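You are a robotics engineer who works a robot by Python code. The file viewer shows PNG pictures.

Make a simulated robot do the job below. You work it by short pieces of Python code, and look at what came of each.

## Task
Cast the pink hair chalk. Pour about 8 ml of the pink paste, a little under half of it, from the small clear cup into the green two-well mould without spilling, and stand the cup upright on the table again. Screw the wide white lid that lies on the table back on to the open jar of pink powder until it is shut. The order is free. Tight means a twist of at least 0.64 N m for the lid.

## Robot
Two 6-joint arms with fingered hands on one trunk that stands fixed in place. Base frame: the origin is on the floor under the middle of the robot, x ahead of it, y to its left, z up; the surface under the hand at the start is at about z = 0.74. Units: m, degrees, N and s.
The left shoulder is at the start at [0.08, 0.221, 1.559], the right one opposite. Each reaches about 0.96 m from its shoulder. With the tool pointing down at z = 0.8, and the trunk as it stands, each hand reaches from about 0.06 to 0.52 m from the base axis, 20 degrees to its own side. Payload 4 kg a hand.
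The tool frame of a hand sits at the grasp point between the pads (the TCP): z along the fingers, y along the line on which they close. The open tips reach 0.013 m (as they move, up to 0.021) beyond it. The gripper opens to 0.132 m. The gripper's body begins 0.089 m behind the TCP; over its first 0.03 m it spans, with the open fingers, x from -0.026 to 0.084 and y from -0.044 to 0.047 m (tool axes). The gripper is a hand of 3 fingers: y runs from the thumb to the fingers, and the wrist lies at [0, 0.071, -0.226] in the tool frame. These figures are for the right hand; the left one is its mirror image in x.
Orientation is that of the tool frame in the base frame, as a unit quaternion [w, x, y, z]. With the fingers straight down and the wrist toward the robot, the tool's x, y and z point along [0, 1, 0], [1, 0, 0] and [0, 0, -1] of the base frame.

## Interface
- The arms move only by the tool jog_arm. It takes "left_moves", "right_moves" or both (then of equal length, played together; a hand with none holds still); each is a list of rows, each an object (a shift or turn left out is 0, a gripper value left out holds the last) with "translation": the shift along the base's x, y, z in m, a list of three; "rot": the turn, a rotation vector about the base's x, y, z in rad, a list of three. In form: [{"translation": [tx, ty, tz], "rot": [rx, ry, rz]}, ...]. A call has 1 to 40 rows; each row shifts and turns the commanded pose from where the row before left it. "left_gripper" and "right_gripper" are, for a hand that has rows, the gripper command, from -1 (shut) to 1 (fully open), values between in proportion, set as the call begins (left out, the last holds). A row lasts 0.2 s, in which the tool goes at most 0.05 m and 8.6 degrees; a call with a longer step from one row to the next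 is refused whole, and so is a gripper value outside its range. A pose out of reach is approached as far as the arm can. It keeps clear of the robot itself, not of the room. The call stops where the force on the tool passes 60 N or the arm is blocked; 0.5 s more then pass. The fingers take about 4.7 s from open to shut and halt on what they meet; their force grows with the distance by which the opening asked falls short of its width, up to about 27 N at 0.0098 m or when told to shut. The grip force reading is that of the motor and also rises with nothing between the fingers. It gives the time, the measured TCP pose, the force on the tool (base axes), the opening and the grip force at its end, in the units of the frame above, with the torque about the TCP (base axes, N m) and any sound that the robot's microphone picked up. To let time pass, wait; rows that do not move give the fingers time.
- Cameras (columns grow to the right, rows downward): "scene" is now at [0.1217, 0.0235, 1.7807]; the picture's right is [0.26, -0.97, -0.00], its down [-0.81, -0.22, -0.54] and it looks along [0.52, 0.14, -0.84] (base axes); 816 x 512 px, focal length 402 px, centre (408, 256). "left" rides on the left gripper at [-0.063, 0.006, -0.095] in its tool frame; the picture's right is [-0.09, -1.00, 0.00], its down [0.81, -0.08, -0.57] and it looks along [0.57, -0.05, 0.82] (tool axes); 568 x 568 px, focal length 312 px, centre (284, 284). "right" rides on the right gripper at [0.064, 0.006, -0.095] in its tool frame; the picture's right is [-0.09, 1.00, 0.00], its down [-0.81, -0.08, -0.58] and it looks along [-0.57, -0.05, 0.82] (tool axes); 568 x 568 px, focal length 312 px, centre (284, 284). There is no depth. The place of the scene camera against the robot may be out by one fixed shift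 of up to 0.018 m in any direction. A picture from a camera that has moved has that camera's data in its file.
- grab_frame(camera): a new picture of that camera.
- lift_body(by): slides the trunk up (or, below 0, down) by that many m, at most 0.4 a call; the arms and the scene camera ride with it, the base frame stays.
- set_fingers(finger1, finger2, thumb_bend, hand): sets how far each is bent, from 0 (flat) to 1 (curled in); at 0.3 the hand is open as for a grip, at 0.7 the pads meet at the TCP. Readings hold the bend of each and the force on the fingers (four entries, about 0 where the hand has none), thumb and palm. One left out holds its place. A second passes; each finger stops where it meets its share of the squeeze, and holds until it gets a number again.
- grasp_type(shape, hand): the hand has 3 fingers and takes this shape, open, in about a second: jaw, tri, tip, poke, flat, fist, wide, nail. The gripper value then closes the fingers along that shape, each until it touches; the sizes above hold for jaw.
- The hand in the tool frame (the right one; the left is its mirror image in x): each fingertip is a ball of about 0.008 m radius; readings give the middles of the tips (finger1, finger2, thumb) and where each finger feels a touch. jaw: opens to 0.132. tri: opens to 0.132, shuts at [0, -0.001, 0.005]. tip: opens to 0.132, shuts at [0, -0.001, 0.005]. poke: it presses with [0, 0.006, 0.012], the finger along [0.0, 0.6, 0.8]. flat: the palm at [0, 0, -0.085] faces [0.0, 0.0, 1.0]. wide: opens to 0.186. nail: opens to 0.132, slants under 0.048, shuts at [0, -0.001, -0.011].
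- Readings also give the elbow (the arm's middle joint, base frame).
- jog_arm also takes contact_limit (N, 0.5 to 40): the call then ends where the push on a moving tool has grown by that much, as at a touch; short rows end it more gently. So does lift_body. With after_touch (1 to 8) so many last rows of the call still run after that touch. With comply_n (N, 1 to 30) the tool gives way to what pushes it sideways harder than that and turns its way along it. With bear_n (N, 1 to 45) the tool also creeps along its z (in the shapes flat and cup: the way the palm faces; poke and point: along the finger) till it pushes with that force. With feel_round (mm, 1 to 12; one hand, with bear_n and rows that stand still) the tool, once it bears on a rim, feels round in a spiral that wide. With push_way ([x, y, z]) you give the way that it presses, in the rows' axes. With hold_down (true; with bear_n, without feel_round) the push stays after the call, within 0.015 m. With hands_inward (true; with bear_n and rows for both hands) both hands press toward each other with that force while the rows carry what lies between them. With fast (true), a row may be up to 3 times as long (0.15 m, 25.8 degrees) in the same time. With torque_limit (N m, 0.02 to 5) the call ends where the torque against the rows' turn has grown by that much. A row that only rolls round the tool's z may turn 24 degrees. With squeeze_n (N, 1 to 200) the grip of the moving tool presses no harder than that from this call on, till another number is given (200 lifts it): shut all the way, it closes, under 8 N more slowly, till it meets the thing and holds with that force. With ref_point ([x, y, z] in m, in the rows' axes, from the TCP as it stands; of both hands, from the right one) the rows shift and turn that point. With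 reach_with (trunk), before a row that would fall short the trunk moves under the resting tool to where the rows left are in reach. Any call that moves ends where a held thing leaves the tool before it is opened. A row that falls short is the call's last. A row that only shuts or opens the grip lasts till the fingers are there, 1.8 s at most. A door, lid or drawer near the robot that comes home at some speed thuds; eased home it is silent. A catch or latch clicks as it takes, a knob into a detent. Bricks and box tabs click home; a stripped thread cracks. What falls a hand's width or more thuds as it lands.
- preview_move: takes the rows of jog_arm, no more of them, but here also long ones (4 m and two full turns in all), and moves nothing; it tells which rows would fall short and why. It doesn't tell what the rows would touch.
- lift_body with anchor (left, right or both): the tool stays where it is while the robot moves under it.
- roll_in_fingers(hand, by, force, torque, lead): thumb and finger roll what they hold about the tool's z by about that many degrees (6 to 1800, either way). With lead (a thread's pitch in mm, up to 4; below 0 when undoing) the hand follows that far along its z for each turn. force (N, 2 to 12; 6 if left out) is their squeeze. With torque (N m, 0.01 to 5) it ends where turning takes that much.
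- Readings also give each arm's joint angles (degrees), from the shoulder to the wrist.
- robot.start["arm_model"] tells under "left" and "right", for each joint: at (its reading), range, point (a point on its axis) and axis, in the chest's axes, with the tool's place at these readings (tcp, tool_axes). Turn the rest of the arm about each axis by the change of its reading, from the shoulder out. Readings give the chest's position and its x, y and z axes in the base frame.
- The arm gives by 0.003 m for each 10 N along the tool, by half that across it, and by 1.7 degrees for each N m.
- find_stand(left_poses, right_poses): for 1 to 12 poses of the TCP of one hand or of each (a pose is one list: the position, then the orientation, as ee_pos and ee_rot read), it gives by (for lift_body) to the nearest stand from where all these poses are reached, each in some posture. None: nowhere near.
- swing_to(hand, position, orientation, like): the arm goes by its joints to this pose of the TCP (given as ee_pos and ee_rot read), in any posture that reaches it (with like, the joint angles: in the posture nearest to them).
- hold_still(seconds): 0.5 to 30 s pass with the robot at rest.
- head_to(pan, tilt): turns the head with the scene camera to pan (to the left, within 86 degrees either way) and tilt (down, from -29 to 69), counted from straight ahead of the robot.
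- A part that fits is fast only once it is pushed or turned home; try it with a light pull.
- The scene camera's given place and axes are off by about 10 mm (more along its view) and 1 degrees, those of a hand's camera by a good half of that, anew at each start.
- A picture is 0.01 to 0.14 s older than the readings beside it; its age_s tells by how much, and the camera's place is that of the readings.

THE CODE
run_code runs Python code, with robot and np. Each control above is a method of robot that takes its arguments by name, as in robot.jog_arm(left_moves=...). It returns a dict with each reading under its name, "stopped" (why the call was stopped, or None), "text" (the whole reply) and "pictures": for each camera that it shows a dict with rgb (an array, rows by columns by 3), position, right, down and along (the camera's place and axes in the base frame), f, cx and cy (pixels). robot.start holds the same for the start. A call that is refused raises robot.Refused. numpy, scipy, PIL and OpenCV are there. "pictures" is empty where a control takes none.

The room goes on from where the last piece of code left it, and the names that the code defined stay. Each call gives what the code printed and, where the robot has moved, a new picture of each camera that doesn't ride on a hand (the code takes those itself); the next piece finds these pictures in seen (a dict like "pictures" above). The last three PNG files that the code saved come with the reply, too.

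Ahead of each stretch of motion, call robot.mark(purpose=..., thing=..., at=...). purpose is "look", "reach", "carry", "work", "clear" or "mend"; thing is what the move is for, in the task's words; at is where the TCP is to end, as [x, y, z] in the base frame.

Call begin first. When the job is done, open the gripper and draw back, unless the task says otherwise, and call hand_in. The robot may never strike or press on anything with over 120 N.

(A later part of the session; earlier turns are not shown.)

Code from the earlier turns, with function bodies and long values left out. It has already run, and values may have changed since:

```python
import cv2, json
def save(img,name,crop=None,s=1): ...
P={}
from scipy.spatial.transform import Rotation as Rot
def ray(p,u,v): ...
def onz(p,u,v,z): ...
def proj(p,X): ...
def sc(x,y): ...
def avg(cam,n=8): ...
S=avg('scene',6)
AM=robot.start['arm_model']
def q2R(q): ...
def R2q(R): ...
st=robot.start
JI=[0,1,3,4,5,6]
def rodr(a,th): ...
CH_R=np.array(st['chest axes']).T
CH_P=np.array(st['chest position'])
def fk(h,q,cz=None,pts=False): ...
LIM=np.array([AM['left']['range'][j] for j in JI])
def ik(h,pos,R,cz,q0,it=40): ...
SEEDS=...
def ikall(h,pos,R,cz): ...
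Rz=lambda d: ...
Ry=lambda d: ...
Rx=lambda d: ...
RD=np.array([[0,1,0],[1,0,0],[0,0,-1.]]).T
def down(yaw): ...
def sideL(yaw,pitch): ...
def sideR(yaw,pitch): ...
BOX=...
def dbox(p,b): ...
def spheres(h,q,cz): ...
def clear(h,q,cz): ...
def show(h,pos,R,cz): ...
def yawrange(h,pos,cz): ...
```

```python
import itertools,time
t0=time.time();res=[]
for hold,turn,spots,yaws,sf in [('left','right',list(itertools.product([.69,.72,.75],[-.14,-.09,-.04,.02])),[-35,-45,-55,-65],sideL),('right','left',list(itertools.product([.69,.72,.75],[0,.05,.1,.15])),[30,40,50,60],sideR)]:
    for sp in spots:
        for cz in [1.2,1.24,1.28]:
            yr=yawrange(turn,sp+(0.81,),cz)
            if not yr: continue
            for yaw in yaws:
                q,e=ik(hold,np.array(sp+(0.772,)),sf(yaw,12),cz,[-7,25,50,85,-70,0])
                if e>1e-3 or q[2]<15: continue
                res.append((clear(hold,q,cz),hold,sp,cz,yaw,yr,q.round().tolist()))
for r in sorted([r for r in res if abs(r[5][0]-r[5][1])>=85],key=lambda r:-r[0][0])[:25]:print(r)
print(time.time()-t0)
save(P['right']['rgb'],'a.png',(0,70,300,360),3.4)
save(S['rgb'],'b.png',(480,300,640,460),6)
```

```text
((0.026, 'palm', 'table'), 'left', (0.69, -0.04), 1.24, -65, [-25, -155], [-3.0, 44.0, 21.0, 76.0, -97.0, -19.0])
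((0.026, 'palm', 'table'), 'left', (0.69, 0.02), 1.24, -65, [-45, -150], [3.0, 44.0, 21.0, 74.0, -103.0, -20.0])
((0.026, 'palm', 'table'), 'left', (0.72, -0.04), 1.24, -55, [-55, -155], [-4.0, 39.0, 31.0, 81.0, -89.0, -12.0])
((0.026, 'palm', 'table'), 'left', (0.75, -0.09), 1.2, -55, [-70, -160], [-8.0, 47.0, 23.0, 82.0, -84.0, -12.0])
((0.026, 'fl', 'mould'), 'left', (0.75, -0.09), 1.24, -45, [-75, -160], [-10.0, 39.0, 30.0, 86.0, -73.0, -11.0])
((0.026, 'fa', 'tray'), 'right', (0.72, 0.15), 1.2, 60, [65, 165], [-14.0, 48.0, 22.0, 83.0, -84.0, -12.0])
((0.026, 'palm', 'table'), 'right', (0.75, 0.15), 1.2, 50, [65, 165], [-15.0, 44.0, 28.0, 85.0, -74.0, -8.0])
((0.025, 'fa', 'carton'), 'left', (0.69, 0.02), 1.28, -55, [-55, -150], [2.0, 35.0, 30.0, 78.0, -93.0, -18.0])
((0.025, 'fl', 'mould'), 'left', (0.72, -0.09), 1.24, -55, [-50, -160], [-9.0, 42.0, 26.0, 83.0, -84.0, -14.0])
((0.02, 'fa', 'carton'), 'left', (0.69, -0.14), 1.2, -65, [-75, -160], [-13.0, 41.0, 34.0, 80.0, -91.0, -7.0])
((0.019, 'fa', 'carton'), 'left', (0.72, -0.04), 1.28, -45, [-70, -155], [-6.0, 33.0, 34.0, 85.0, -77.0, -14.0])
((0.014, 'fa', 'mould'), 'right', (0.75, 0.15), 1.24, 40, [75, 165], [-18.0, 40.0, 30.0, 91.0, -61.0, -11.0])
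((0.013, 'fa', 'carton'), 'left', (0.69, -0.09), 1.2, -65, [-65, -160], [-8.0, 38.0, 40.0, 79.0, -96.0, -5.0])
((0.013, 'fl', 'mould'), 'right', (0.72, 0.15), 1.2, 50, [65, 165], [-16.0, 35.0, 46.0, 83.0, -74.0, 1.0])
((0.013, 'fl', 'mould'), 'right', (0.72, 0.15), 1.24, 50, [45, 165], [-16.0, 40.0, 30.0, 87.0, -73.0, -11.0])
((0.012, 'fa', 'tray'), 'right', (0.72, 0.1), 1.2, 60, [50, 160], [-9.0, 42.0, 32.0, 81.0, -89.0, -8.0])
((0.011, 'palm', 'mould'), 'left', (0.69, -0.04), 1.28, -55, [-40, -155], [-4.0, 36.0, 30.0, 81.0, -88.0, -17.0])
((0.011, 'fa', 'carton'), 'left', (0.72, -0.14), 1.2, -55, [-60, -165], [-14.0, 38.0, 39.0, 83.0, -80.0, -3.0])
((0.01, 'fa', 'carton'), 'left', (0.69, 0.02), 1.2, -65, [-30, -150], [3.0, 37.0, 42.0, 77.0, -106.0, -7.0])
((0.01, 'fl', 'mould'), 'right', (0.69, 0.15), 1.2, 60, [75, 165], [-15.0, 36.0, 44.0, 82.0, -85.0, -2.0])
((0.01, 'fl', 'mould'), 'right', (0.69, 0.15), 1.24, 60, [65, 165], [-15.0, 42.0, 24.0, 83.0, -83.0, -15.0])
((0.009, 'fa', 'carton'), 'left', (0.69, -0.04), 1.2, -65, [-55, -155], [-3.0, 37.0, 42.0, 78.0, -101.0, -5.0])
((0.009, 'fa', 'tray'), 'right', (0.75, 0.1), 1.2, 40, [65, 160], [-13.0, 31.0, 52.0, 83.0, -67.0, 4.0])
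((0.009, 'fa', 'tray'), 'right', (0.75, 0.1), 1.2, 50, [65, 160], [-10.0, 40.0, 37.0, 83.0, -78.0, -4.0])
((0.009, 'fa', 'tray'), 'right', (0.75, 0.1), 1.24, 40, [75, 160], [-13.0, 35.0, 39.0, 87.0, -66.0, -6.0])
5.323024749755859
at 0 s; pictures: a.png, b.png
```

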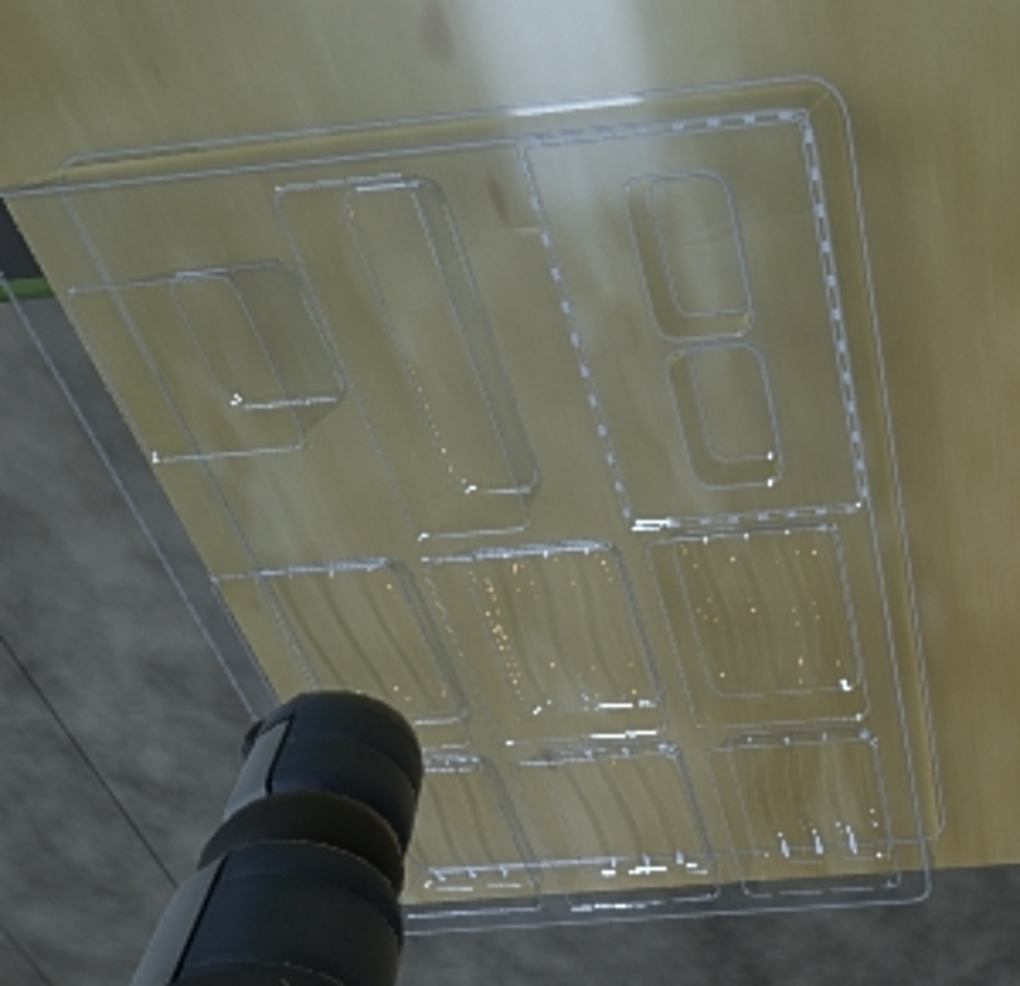

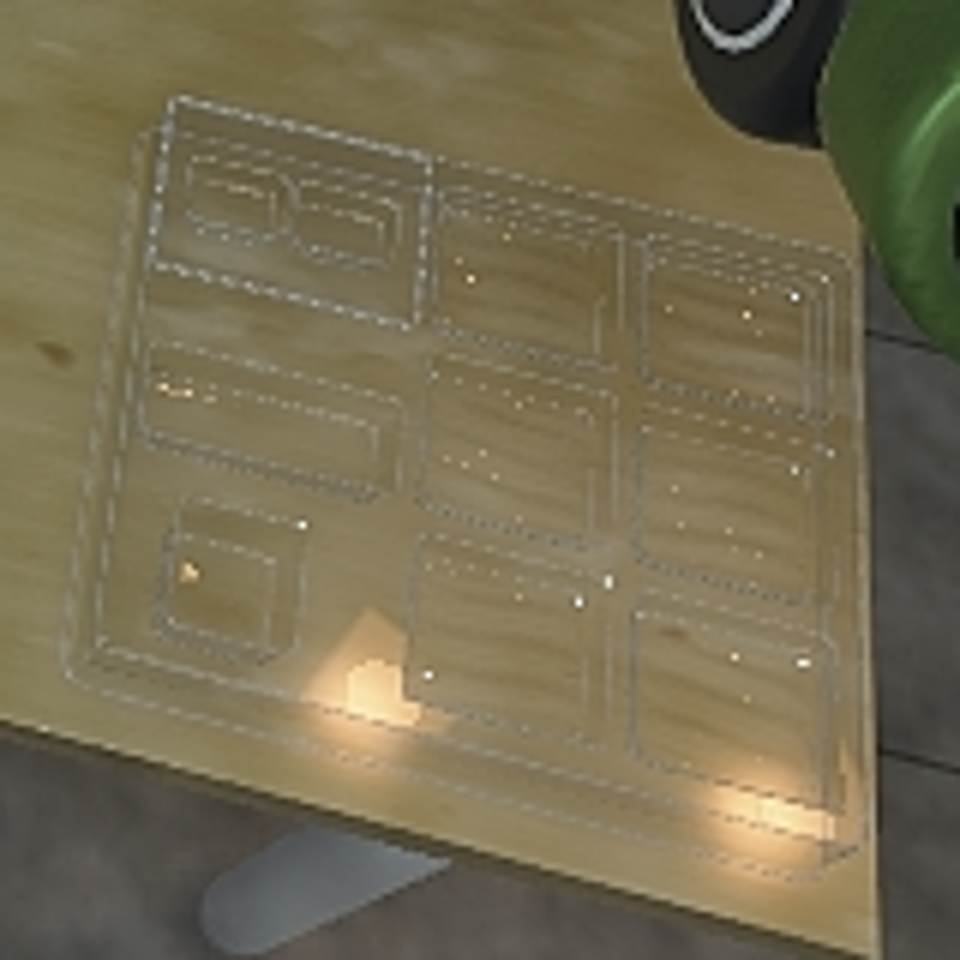

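```python
BOX['tray']=([.35,-.47,.74],[.645,-.11,.78])
last=dict(robot.start)
def upd(r):
    global last
    last={**last,**{k:v for k,v in r.items() if k!='pictures'}};return r
def pose(h): return np.array(last[h+'_ee_pos']),q2R(last[h+'_ee_rot'])
def jq(h): return np.array(last[h+'_joint angles'])[JI]
def czn(): return last['chest position'][2]
def rep(r=None,hs=('left','right')):
    r=r or last
    print('t',r['t'],'stopped',r['stopped'],'cz',r['chest position'][2], {k:v for k,v in r.items() if 'sound' in k or 'heard' in k})
    for h in hs: print(' ',h,r[h+'_ee_pos'],r[h+'_ee_rot'],'F',r[h+'_ft_force'],'T',r[h+'_torque'],'w',r[h+'_grip_width'],'g',r[h+'_grasp_force'],'ff',r[h+'_finger forces'],'q',r[h+'_joint angles'])
from scipy.interpolate import PchipInterpolator
def path(h,wps,n,start=None,ts=None):
    p0,R0=start or pose(h)
    ps=np.array([p0]+[np.array(w[0],float) for w in wps]);Rs=[R0]+[w[1] for w in wps]
    rv=[Rot.from_matrix(Rs[i+1]@Rs[i].T).as_rotvec() for i in range(len(wps))]
    L=np.r_[0,np.cumsum([max(np.linalg.norm(ps[i+1]-ps[i]),0.3*np.linalg.norm(rv[i]),1e-5) for i in range(len(wps))])];L/=L[-1]
    if ts is not None:L=np.r_[0,ts]
    f=PchipInterpolator(L,ps);u=np.linspace(0,1,n+1);s=0.35*u+0.65*(0.5-0.5*np.cos(np.pi*u));out=[]
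    for x in s:
        i=min(np.searchsorted(L,x,side='right')-1,len(wps)-1);a=(x-L[i])/(L[i+1]-L[i])
        out.append((f(x),Rot.from_rotvec(rv[i]*a).as_matrix()@Rs[i]))
    return out
def rows(pl): return [dict(translation=(b[0]-a[0]).tolist(),rot=Rot.from_matrix(b[1]@a[1].T).as_rotvec().tolist()) for a,b in zip(pl[:-1],pl[1:])]
def check(h,pl,cz=None,q=None,verbose=False):
    cz=cz or czn();q=jq(h) if q is None else q;w=(9,);em=0;dm=0
    for p,R in pl:
        q2,e=ik(h,p,R,cz,q);dm=max(dm,np.abs(q2-q).max());q=q2;c=clear(h,q,cz);w=min(w,c);em=max(em,e)
        if verbose:print(p,q.round(),round(e,4),c)
    rw=rows(pl)
    print(h,'end q',q.round(),'maxerr %.4f'%em,'max dq %.0f'%dm,'clear',w,'step %.3f %.1f'%(max(np.linalg.norm(r['translation']) for r in rw),max(np.degrees(np.linalg.norm(r['rot'])) for r in rw)))
    return q
plL=path('left',[((0.71,0.15,0.97),sideL(-15,35))],22)
plR=path('right',[((0.70,-0.07,0.95),down(-130))],22)
qL=check('left',plL);qR=check('right',plR)
for cz in np.linspace(1.55,1.2,8):
    qL,e=ik('left',*plL[-1],cz,qL);qR,e2=ik('right',*plR[-1],cz,qR);print(round(cz,2),qL.round(),round(e,4),clear('left',qL,cz),qR.round(),round(e2,4),clear('right',qR,cz))
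print(robot.preview_move(left_moves=rows(plL),right_moves=rows(plR))['text'])
```

```text
left end q [  6.  17.  60.  67. -63.  23.] maxerr 0.0001 max dq 7 clear (0.23, 'palm', 'carton') step 0.015 5.6
right end q [  -8.   52.   19.   37.  -44. -172.] maxerr 0.6930 max dq 233 clear (0.291, 'palm', 'tray') step 0.008 8.1
1.55 [  6.  17.  62.  66. -64.  24.] 0.0001 (0.23, 'palm', 'carton') [  -8.   54.   15.   38.  -44. -172.] 0.3928 (0.315, 'palm', 'tray')
1.5 [  6.  15.  74.  62. -68.  34.] 0.0001 (0.23, 'palm', 'carton') [  -9.   42.   45.   29.  -59. -172.] 0.3142 (0.299, 'palm', 'tray')
1.45 [  6.  14.  83.  60. -72.  42.] 0.0 (0.23, 'palm', 'carton') [ -10.   40.   58.   27.  -67. -172.] 0.285 (0.294, 'palm', 'tray')
1.4 [  6.  15.  90.  58. -76.  49.] 0.0 (0.201, 'el', 'carton') [ -10.   40.   66.   26.  -75. -172.] 0.2639 (0.274, 'el', 'carton')
1.35 [  6.  16.  96.  56. -81.  55.] 0.0 (0.157, 'el', 'carton') [ -10.   41.   71.   25.  -81. -172.] 0.2465 (0.233, 'el', 'carton')
1.3 [  6.  19. 101.  56. -85.  62.] 0.0 (0.113, 'el', 'carton') [ -10.   44.   76.   25.  -87. -172.] 0.2313 (0.198, 'el', 'carton')
1.25 [  6.  23. 105.  55. -89.  68.] 0.0 (0.069, 'el', 'carton') [ -10.   47.   78.   24.  -92. -172.] 0.2176 (0.167, 'el', 'carton')
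1.2 [  6.  27. 108.  55. -93.  74.] 0.0 (0.027, 'el', 'carton') [ -10.   51.   80.   25.  -97. -172.] 0.2052 (0.138, 'el', 'tray')
right hand would fall short: row 4, 7 (row 4: the arm is stretched; short by 0.007 m and 5.0 degrees; another posture of the arm reaches the last pose; with reach_with the robot looks for a place from which the rows are in reach)
left fingertips at the last pose, as now bent (base frame): [[0.738, 0.218, 0.979], [0.724, 0.222, 0.96], [0.692, 0.076, 0.97]]
right fingertips at the last pose, as now bent (base frame): [[0.657, -0.135, 0.947], [0.639, -0.12, 0.947], [0.744, -0.013, 0.947]]
at 0 s; pictures: scene
```

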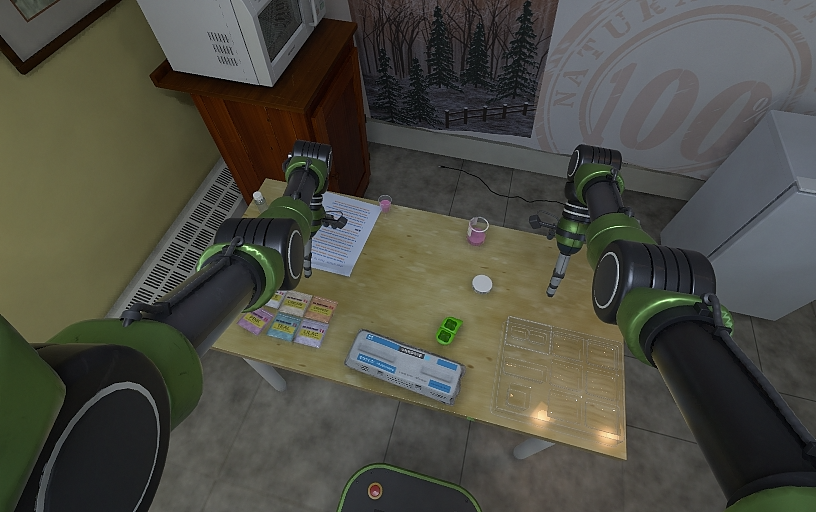

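```python
plL=path('left',[((0.76,0.14,0.98),sideL(-20,35))],24)
plR=path('right',[((0.645,-0.15,1.01),down(-55)),((0.69,-0.08,0.96),down(-125))],24)
qL=check('left',plL);qR=check('right',plR)
for cz in np.linspace(1.55,1.2,4):
    qL,e=ik('left',*plL[-1],cz,qL);qR,e2=ik('right',*plR[-1],cz,qR);print(round(cz,2),qL.round(),round(e,4),clear('left',qL,cz),qR.round(),round(e2,4),clear('right',qR,cz))
tx=robot.preview_move(left_moves=rows(plL),right_moves=rows(plR))['text'];print(tx)
V={}  # saved views
def view(name,cam,n=4):
    p=avg(cam,n);p['cam']=cam
    if cam!='scene':
        p['tp'],p['tR']=pose(cam);p['tips']=np.array(last[cam+'_fingertips'])
    p['state']=dict(last);V[name]=p;return p
view('s0','scene');view('l0','left');view('r0','right')
if 'fall short' not in tx:
    robot.mark(purpose='reach',thing='wide white lid',at=[0.69,-0.08,0.96])
    r=upd(robot.jog_arm(left_moves=rows(plL),right_moves=rows(plR),left_gripper=0.55,right_gripper=0.4));rep(r)
    view('s1','scene');save(view('l1','left')['rgb'],'l.png',None,1.6);save(view('r1','right')['rgb'],'r.png',None,1.6)
```

```text
left end q [  5.  30.  41.  69. -65.  15.] maxerr 0.0001 max dq 7 clear (0.266, 'fl', 'carton') step 0.016 4.9
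right end q [  -7.   55.   14.   41.  -47. -172.] maxerr 0.8804 max dq 182 clear (0.324, 'palm', 'tray') step 0.009 7.1
1.55 [  5.  29.  45.  68. -66.  17.] 0.0 (0.266, 'fl', 'carton') [  -7.   54.   17.   39.  -49. -172.] 0.4167 (0.324, 'palm', 'tray')
1.43 [  5.  24.  72.  61. -76.  39.] 0.0 (0.233, 'el', 'carton') [  -9.   40.   63.   29.  -75. -172.] 0.3021 (0.302, 'palm', 'tray')
1.32 [  5.  27.  87.  58. -85.  55.] 0.0 (0.127, 'el', 'carton') [  -9.   43.   76.   28.  -89. -172.] 0.2579 (0.212, 'el', 'carton')
1.2 [  5.  35.  95.  58. -94.  68.] 0.0 (0.033, 'el', 'carton') [  -9.   51.   81.   28. -101. -172.] 0.2233 (0.141, 'el', 'tray')
right hand would fall short: row 3, 5 (row 3: joint 5 at its end (1 is at the shoulder); short by 0.004 m and 4.0 degrees; another posture of the arm reaches the last pose; with reach_with the robot looks for a place from which the rows are in reach)
left fingertips at the last pose, as now bent (base frame): [[0.793, 0.205, 0.989], [0.78, 0.209, 0.97], [0.735, 0.067, 0.98]]
right fingertips at the last pose, as now bent (base frame): [[0.653, -0.148, 0.957], [0.633, -0.134, 0.957], [0.729, -0.019, 0.958]]
at 0 s; pictures: scene
```

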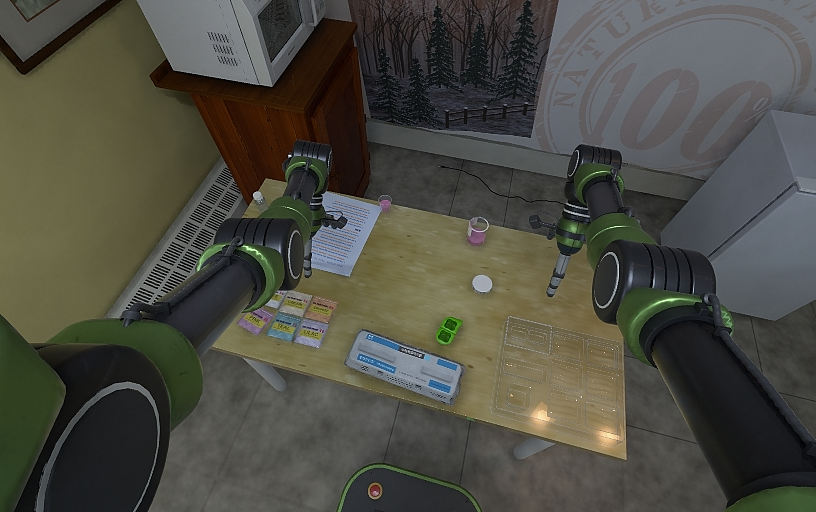

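```python
def ik(h,pos,R,cz,q0,it=40):
    q=np.clip(np.array(q0,float),LIM[:,0],LIM[:,1]);pos=np.asarray(pos,float)
    for i in range(it):
        p,Rt,PP,AX=fk(h,q,cz,True)
        e=np.r_[pos-p,0.3*Rot.from_matrix(R@Rt.T).as_rotvec()]
        if np.linalg.norm(e)<2e-4:break
        J=np.array([np.r_[np.cross(a,p-o),0.3*a] for a,o in zip(AX,PP)]).T
        for k in range(3):
            dq=np.degrees(np.linalg.solve(J.T@J+(1e-4+0.05*np.linalg.norm(e))*np.eye(6),J.T@e))
            b=((q<=LIM[:,0])&(dq<0))|((q>=LIM[:,1])&(dq>0))
            if not b.any():break
            J[:,b]=0
        dq*=min(1,25/max(1e-9,np.abs(dq).max()))
        q=np.clip(q+dq,LIM[:,0],LIM[:,1])
    return q,np.linalg.norm(e)
plR=path('right',[((0.665,-0.14,1.0),Ry(-9)@down(-55)),((0.69,-0.08,0.96),down(-125))],24)
qL=check('left',plL);qR=check('right',plR)
for cz in np.linspace(1.55,1.2,4):
    qR,e2=ik('right',*plR[-1],cz,qR);print(round(cz,2),qR.round(),round(e2,4),clear('right',qR,cz))
tx=robot.preview_move(left_moves=rows(plL),right_moves=rows(plR))['text'];print(tx)
if 'fall short' not in tx:
    robot.mark(purpose='reach',thing='wide white lid',at=[0.69,-0.08,0.96])
    r=upd(robot.jog_arm(left_moves=rows(plL),right_moves=rows(plR),left_gripper=0.55,right_gripper=0.4));rep(r)
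    view('s1','scene');save(view('l1','left')['rgb'],'l.png',None,1.6);save(view('r1','right')['rgb'],'r.png',None,1.6)
```

```text
left end q [  5.  30.  41.  69. -65.  15.] maxerr 0.0002 max dq 7 clear (0.266, 'fl', 'carton') step 0.016 4.9
right end q [ -8.  34.  48.  34. -57. 121.] maxerr 0.0027 max dq 11 clear (0.27, 'palm', 'tray') step 0.007 7.2
1.55 [ -8.  34.  50.  33. -59. 122.] 0.0 (0.27, 'palm', 'tray')
1.43 [ -8.  33.  71.  29. -76. 133.] 0.0 (0.27, 'palm', 'tray')
1.32 [ -8.  38.  82.  28. -90. 141.] 0.0002 (0.191, 'el', 'tray')
1.2 [  -8.   48.   86.   29. -102.  148.] 0.0 (0.121, 'el', 'tray')
every row is in reach
left fingertips at the last pose, as now bent (base frame): [[0.793, 0.205, 0.989], [0.78, 0.209, 0.97], [0.735, 0.067, 0.98]]
right fingertips at the last pose, as now bent (base frame): [[0.653, -0.148, 0.957], [0.633, -0.134, 0.957], [0.729, -0.019, 0.958]]
t 1.8 stopped None cz 1.5587 {}
  left [0.6217, 0.3368, 0.9597] [0.067, 0.647, 0.76, -0.012] F [-0.1, 0.5, -0.1] T [0.0, -0.01, 0.0] w 0.1017 g 0.0 ff [0.0, 0.0, 0.0, 0.1, 0.1, 0.1] q [14.5, 43.4, 0.0, 32.2, 2.4, -111.8, -7.6]
  right [0.6609, -0.1679, 1.0147] [0.007, 0.781, 0.624, 0.015] F [0.4, -0.3, 0.8] T [-0.02, 0.02, 0.02] w 0.0931 g 0.2 ff [0.0, 0.0, 0.1, 0.1, 0.1, 0.0] q [-3.1, 49.5, 0.0, 30.0, 11.6, -116.0, 17.0]
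at 2 s; pictures: scene, l.png, r.png
```

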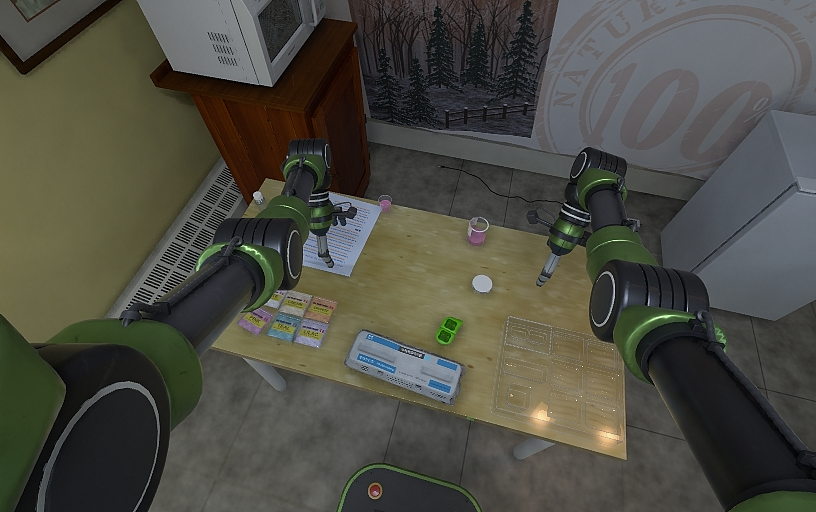

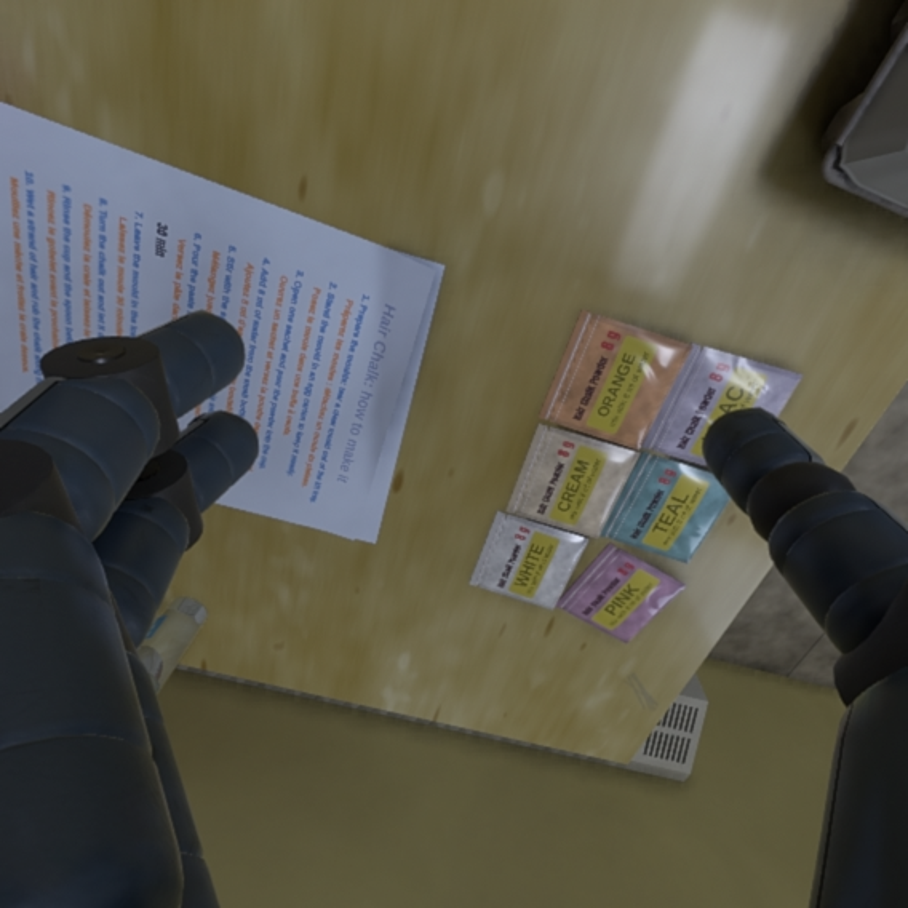

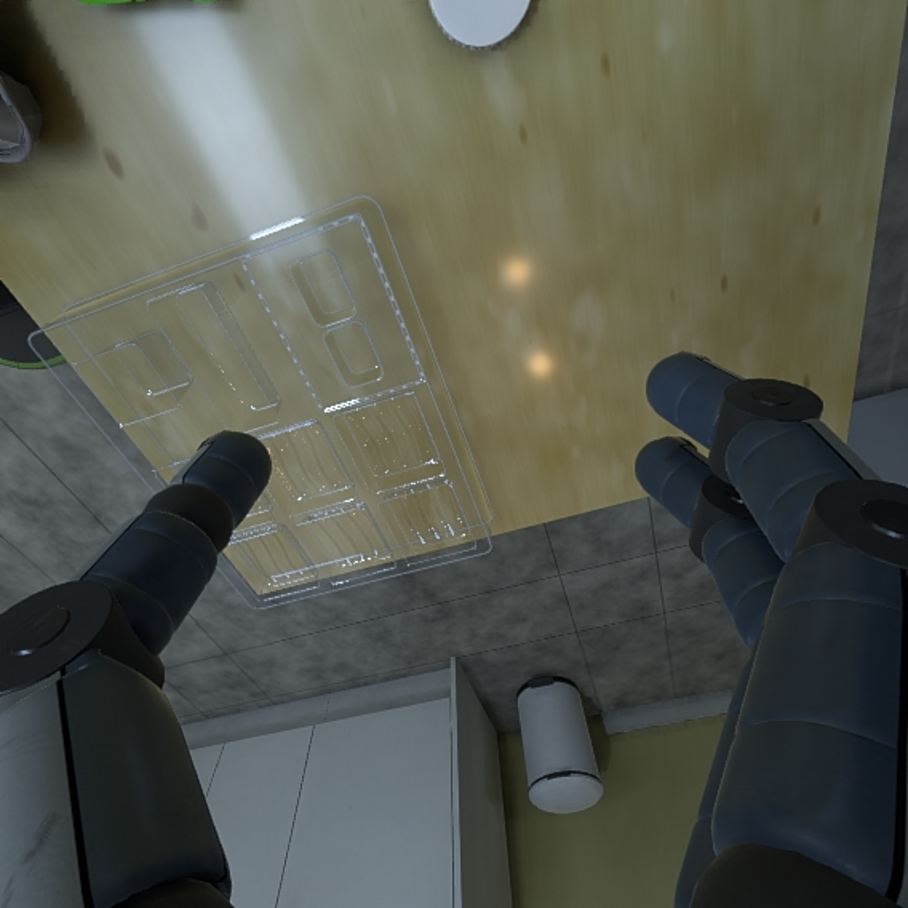

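```python
print(r['text'])
```

```text
t: 1.8
left_ee_pos: [0.6217, 0.3368, 0.9597]
left_ee_rot: [0.067, 0.647, 0.76, -0.012]
left_ft_force: [-0.1, 0.5, -0.1]
left_torque: [0.0, -0.01, 0.0]
left_grip_width: 0.1017
left_grasp_force: 0.0
left_shape: jaw
left_bend: [0.39, 0.39, 0.39]
left_finger forces: [0.0, 0.0, 0.0, 0.1, 0.1, 0.1]
left_fingertips: [[-0.012, 0.0581, 0.0046], [0.0119, 0.0586, 0.0053], [0.0004, -0.0606, 0.0039]]
left_joint angles: [14.5, 43.4, 0.0, 32.2, 2.4, -111.8, -7.6]
left_elbow: [0.357, 0.2914, 1.3121]
right_ee_pos: [0.6609, -0.1679, 1.0147]
right_ee_rot: [0.007, 0.781, 0.624, 0.015]
right_ft_force: [0.4, -0.3, 0.8]
right_torque: [-0.02, 0.02, 0.02]
right_grip_width: 0.0931
right_grasp_force: 0.2
right_shape: jaw
right_bend: [0.42, 0.42, 0.42]
right_finger forces: [0.0, 0.0, 0.1, 0.1, 0.1, 0.0]
right_fingertips: [[0.0128, 0.0539, 0.0064], [-0.0121, 0.0537, 0.0058], [-0.0004, -0.0544, 0.0042]]
right_joint angles: [-3.1, 49.5, 0.0, 30.0, 11.6, -116.0, 17.0]
right_elbow: [0.3896, -0.204, 1.3433]
right hand out of reach, approached as far as the arm can: row 5 (row 5: joint 5 at its end (1 is at the shoulder); short by 0.004 m and 5.0 degrees)
left joints allow a turn about the tool's z of: [160.0, -180.0]
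right joints allow a turn about the tool's z of: [150.0, -190.0]
trunk travel left (down, up): [-0.812, 0.028]
chest position: [0.0052, -0.0004, 1.5587]
chest axes: [[1.0, 0.0, -0.0038], [0.0, 1.0, -0.0005], [0.0038, 0.0005, 1.0]]
head pan, tilt: [14.8, 57.2]
at 2 s; pictures: none, as the robot has not moved
```

```python
def rep(r=None,hs=('left','right')):
    r=r or last
    print('t',r['t'],'stopped',r['stopped'],'cz',r['chest position'][2])
    for h in hs: print(' ',h,r[h+'_ee_pos'],r[h+'_ee_rot'],'F',r[h+'_ft_force'],'T',r[h+'_torque'],'w',r[h+'_grip_width'],'g',r[h+'_grasp_force'],'ff',r[h+'_finger forces'],'q',r[h+'_joint angles'])
    std=['ee_pos','ee_rot','ft_force:','torque:','grip_width','grasp_force','shape','bend','finger forces','fingertips','joint angles','elbow']
    for l in r['text'].split('\n'):
        if l.startswith(('t:','trunk travel','chest ','head pan')) or any(l.startswith(h+'_'+s) for h in('left','right') for s in std):continue
        print('   >',l)
plL=path('left',[((0.76,0.14,0.98),sideL(-20,35))],22)
plR=path('right',[((0.69,-0.14,0.995),Ry(-14)@down(-50)),((0.69,-0.08,0.96),down(-125))],22)
qL=check('left',plL);qR=check('right',plR[:10],verbose=True);check('right',plR)
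tx=robot.preview_move(left_moves=rows(plL),right_moves=rows(plR))['text'];print(tx)
```

```text
left end q [  5.  30.  41.  69. -65.  15.] maxerr 0.0002 max dq 5 clear (0.266, 'fl', 'carton') step 0.015 4.6
[ 0.6609 -0.1679  1.0147] [  -3.   53.   23.   11. -112.   17.] 0.0001 (0.32, 'palm', 'tray')
[ 0.6631 -0.1664  1.0136] [  -3.   52.   24.   13. -112.   18.] 0.0 (0.319, 'palm', 'tray')
[ 0.6662 -0.1643  1.012 ] [  -3.   51.   26.   15. -111.   21.] 0.0001 (0.317, 'palm', 'tray')
[ 0.67   -0.1617  1.0101] [  -3.   50.   28.   17. -110.   24.] 0.0001 (0.315, 'palm', 'tray')
[ 0.6745 -0.1587  1.0079] [  -3.   49.   30.   19. -109.   28.] 0.0001 (0.313, 'palm', 'tray')
[ 0.6792 -0.1551  1.0053] [  -2.   47.   33.   22. -107.   32.] 0.0001 (0.31, 'palm', 'tray')
[ 0.6839 -0.1511  1.0025] [  -2.   45.   36.   25. -104.   37.] 0.0001 (0.307, 'palm', 'tray')
[ 0.6876 -0.1467  0.9994] [  -2.   43.   40.   27. -102.   42.] 0.0001 (0.303, 'palm', 'tray')
[ 0.6898 -0.1419  0.9962] [ -3.  40.  45.  30. -99.  48.] 0.0001 (0.299, 'palm', 'tray')
[ 0.69   -0.1368  0.9929] [ -3.  38.  47.  32. -95.  54.] 0.0 (0.295, 'palm', 'tray')
right end q [ -3.  38.  47.  32. -95.  54.] maxerr 0.0001 max dq 7 clear (0.295, 'palm', 'tray') step 0.007 6.7
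right end q [ -8.  34.  48.  34. -57. 121.] maxerr 0.0001 max dq 7 clear (0.27, 'palm', 'tray') step 0.007 7.2
every row is in reach
left fingertips at the last pose, as now bent (base frame): [[0.788, 0.191, 0.989], [0.775, 0.196, 0.969], [0.74, 0.082, 0.979]]
right fingertips at the last pose, as now bent (base frame): [[0.666, -0.133, 0.955], [0.646, -0.119, 0.955], [0.719, -0.037, 0.957]]
at 2 s; pictures: scene
```

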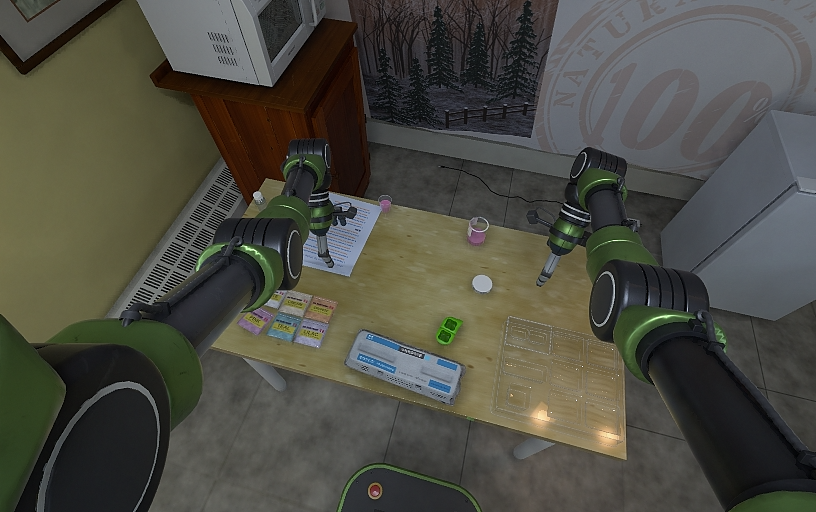

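```python
def fkerr():
    for h in ('left','right'):
        p,R=fk(h,jq(h),czn());pm,Rm=pose(h);print(h,'fk-meas',p-pm,np.degrees(Rot.from_matrix(R@Rm.T).as_rotvec()))
fkerr()
plR=path('right',[((0.675,-0.16,1.005),Ry(-10)@down(-24)),((0.685,-0.13,0.985),Ry(-14)@down(-60)),((0.69,-0.08,0.96),down(-125))],22)
check('right',plR[:8],verbose=True);check('right',plR)
tx=robot.preview_move(left_moves=rows(plL),right_moves=rows(plR))['text'];print(tx)
if 'fall short' not in tx:
    r=upd(robot.jog_arm(left_moves=rows(plL),right_moves=rows(plR)));rep(r);fkerr()
    view('s2','scene');save(view('l2','left')['rgb'],'l.png',None,1.6);save(view('r2','right')['rgb'],'r.png',None,1.6)
```

```text
left fk-meas [-0.0033 -0.0006  0.0024] [-0.0092 -0.3434  0.0074]
right fk-meas [-0.0046 -0.0019  0.0021] [ 0.1477 -0.1377  0.135 ]
[ 0.6609 -0.1679  1.0147] [  -3.   53.   23.   11. -112.   17.] 0.0001 (0.32, 'palm', 'tray')
[ 0.6637 -0.1668  1.013 ] [  -3.   51.   26.   13. -112.   18.] 0.0001 (0.318, 'palm', 'tray')
[ 0.6673 -0.1652  1.0109] [  -3.   49.   30.   14. -112.   21.] 0.0001 (0.316, 'palm', 'tray')
[ 0.6714 -0.163   1.0082] [  -3.   47.   35.   16. -111.   24.] 0.0001 (0.313, 'palm', 'tray')
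[ 0.6748 -0.1603  1.0053] [  -3.   44.   40.   17. -110.   27.] 0.0001 (0.309, 'palm', 'tray')
[ 0.6771 -0.1567  1.0021] [  -3.   43.   41.   20. -108.   32.] 0.0 (0.305, 'palm', 'tray')
[ 0.6792 -0.1523  0.9987] [  -3.   42.   42.   23. -105.   37.] 0.0 (0.302, 'palm', 'tray')
[ 0.6811 -0.147   0.9951] [  -3.   41.   44.   26. -103.   42.] 0.0 (0.298, 'palm', 'tray')
right end q [  -3.   41.   44.   26. -103.   42.] maxerr 0.0001 max dq 7 clear (0.298, 'palm', 'tray') step 0.007 6.2
right end q [ -8.  34.  48.  34. -57. 121.] maxerr 0.0001 max dq 7 clear (0.27, 'palm', 'tray') step 0.007 7.2
every row is in reach
left fingertips at the last pose, as now bent (base frame): [[0.788, 0.191, 0.989], [0.775, 0.196, 0.969], [0.74, 0.082, 0.979]]
right fingertips at the last pose, as now bent (base frame): [[0.666, -0.133, 0.955], [0.646, -0.119, 0.955], [0.718, -0.037, 0.957]]
t 7.5 stopped None cz 1.5592
  left [0.7587, 0.1402, 0.9835] [0.458, 0.153, 0.872, -0.077] F [-0.7, 0.5, 0.0] T [0.0, -0.02, 0.0] w 0.1018 g 0.0 ff [0.1, 0.0, 0.0, 0.0, 0.0, 0.1] q [5.1, 27.6, 0.0, 46.5, 68.2, -65.7, 16.9]
  right [0.6864, -0.0819, 0.9602] [-0.001, 0.954, -0.3, 0.003] F [-0.8, 1.1, -0.6] T [0.0, -0.02, 0.02] w 0.0926 g 0.1 ff [0.0, 0.1, 0.1, 0.0, 0.1, 0.0] q [-8.2, 31.9, 0.0, 52.3, 33.3, -58.6, 121.8]
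   > left joints allow a turn about the tool's z of: [220.0, -100.0]
   > right joints allow a turn about the tool's z of: [30.0, -40.0]
left fk-meas [-0.0042 -0.0028  0.0029] [ 0.019  -0.2125 -0.1268]
right fk-meas [-0.0036 -0.0013  0.0032] [ 0.0269 -0.1483 -0.0086]
at 8 s; pictures: scene, l.png, r.png
```

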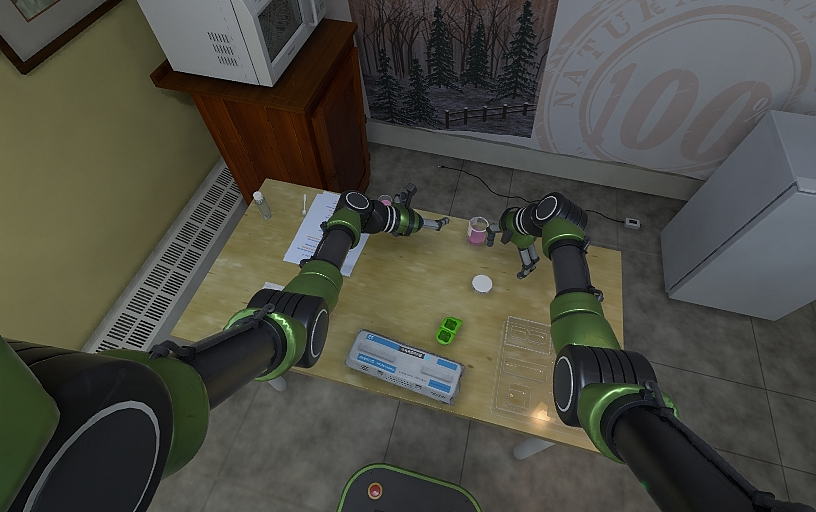

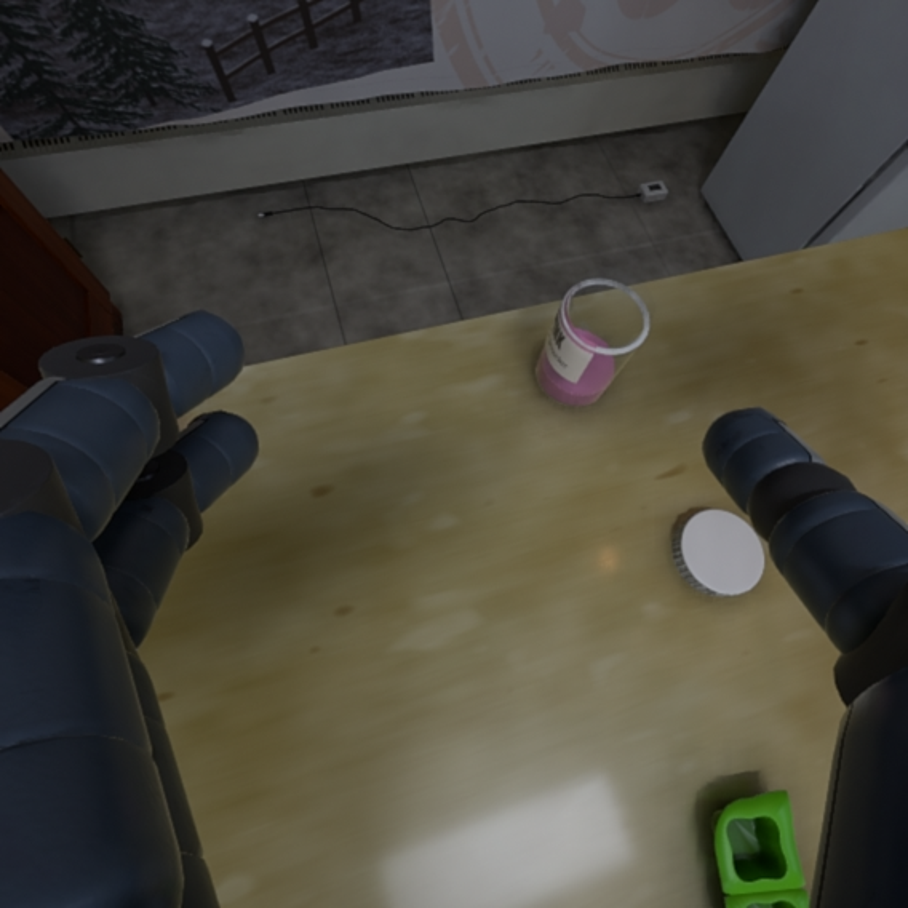

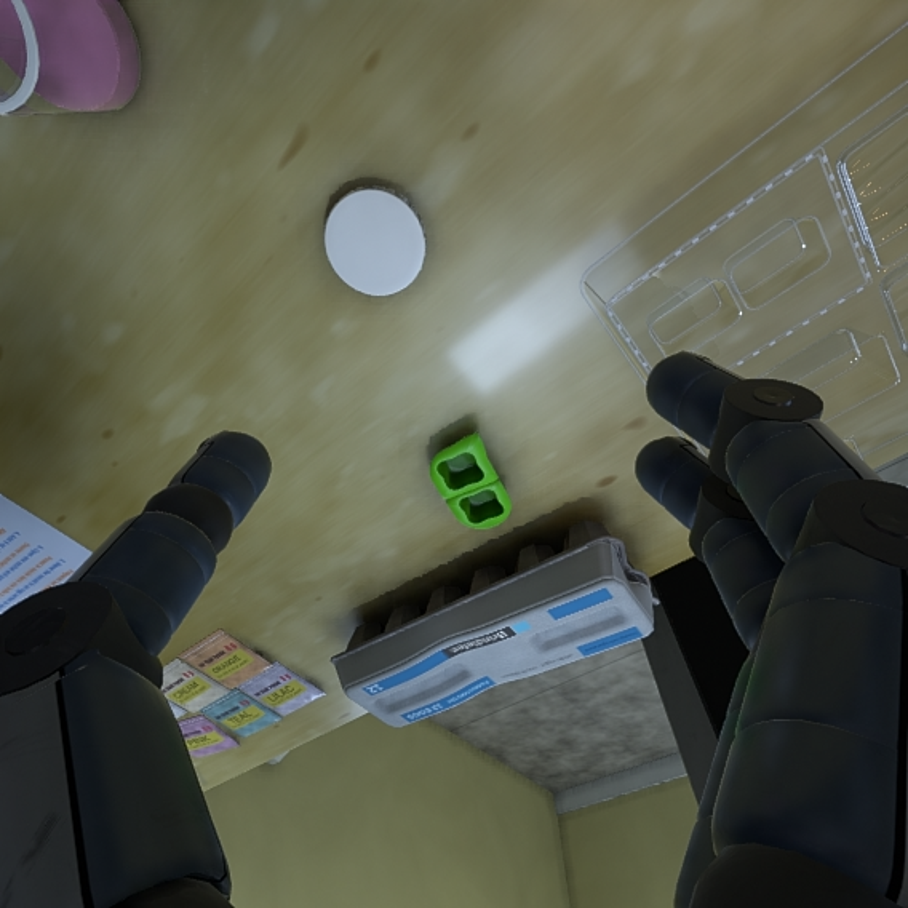

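```python
def tri(obs):
    A=np.zeros((3,3));b=np.zeros(3);rs=[]
    for p,u,v in obs:
        o,d=ray(p,u,v);M=np.eye(3)-np.outer(d,d);A+=M;b+=M@o;rs.append((o,M))
    X=np.linalg.solve(A,b);return X,[round(float(np.linalg.norm(M@(X-o))),4) for o,M in rs]
print(tri([(V['s2'],330+765/6+4,305+362/6),(V['r2'],607/1.6,588/1.6)]))
print(tri([(V['s2'],330+240/6+4,305+192/6),(V['r2'],373/1.6,689/1.6)]))
print('lid',tri([(V['l2'],722/1.6,552/1.6),(V['r2'],375/1.6,243/1.6)]))
print('knot',tri([(V['l2'],672/1.6,472/1.6),(V['r2'],294/1.6,147/1.6)]))
print('knot',tri([(V['l2'],316/1.6,650/1.6),(V['r2'],108/1.6,434/1.6)]))
print('well',tri([(V['l2'],755/1.6,848/1.6),(V['r2'],460/1.6,469/1.6)]))
print('jar base',onz(V['l2'],572/1.6,372/1.6,.74),'rim',tri([(V['l2'],605/1.6,317/1.6),(V['s2'],455+482/20+4,208+330/20)]))
```

```text
(array([ 0.4471, -0.0231,  0.8154]), [0.0014, 0.0014])
(array([0.4617, 0.2027, 0.8139]), [0.0002, 0.0002])
lid (array([ 0.7141, -0.0491,  0.7662]), [0.0013, 0.0013])
knot (array([ 0.7747, -0.0476,  0.7549]), [0.0006, 0.0006])
knot (array([0.7405, 0.226 , 0.7206]), [0.0086, 0.0086])
well (array([0.5666, 0.0124, 0.7701]), [0.0036, 0.0036])
jar base [ 0.8778 -0.0136  0.74  ] rim (array([ 0.8713, -0.0063,  0.8283]), [0.002, 0.002])
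at 8 s; pictures: none, as the robot has not moved
```

```python
robot.mark(purpose='reach',thing='wide white lid',at=[0.69,-0.08,0.96])
r=upd(robot.lift_body(by=-0.35,anchor='both'));rep(r);fkerr()
view('s3','scene');view('l3','left');view('r3','right')
print(V['s3']['position'],last['chest axes'],last['chest position'])
```

```text
t 13.3 stopped None cz 1.2086
  left [0.7568, 0.1385, 0.9829] [0.458, 0.153, 0.872, -0.077] F [0.5, -0.3, 0.6] T [0.02, 0.02, -0.02] w 0.1018 g 0.1 ff [0.0, 0.0, 0.0, 0.0, 0.0, 0.0] q [5.1, 34.0, 0.0, 96.7, 57.9, -93.2, 67.8]
  right [0.6867, -0.0826, 0.9615] [-0.001, 0.954, -0.3, 0.003] F [0.0, 0.2, -0.6] T [-0.02, 0.0, -0.01] w 0.0926 g 0.0 ff [0.0, 0.1, 0.1, 0.1, 0.1, 0.0] q [-8.2, 45.9, 0.0, 88.7, 28.7, -102.6, 147.4]
left fk-meas [-0.0029 -0.001   0.0024] [ 0.0575 -0.2406 -0.1058]
right fk-meas [-0.0049 -0.0008  0.0013] [-0.0167 -0.1655  0.0748]
[0.1201 0.023  1.4314] [[1.0, 0.0, -0.0037], [0.0, 1.0, -0.0004], [0.0037, 0.0004, 1.0]] [0.004, -0.0002, 1.2086]
at 13 s; pictures: scene
```

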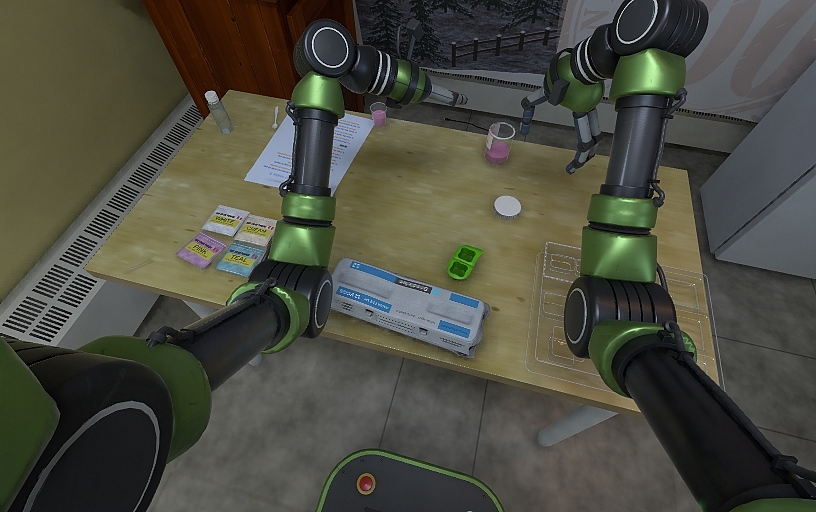

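```python
CAL={c:np.zeros(6) for c in('scene','left','right')}
ZT=0.74
def cam(p,cal=None):
    c=(cal or CAL)[p['cam']];R=np.array([p['right'],p['down'],p['along']]).T
    U,_,Vt=np.linalg.svd(R);R=U@Vt
    R2=R@Rot.from_rotvec(c[3:6]).as_matrix();q=dict(p)
    q.update(position=np.array(p['position'])+R@c[:3],right=R2[:,0],down=R2[:,1],along=R2[:,2]);return q
def ortho(p,z,x0=0.33,x1=0.97,y0=-0.47,y1=0.78,res=0.001):
    xs=np.arange(x1,x0,-res);ys=np.arange(y1,y0,-res);X,Y=np.meshgrid(xs,ys,indexing='ij');W=np.stack([X,Y,np.full_like(X,z)],-1)
    uv=proj(p,W)-0.5;bad=((W-p['position'])@p['along'])<=0;uv[bad]=-100
    return cv2.remap(p['rgb'],uv[...,0].astype(np.float32),uv[...,1].astype(np.float32),cv2.INTER_CUBIC)
O={k:ortho(cam(V[k]),ZT) for k in V}
save(np.vstack([O['s3'],O['s0']]),'a.png');save(np.vstack([O['l3'],O['l1']]),'b.png');save(np.vstack([O['r3'],O['r1']]),'c.png')
```

```text
at 13 s; pictures: a.png, b.png, c.png
```

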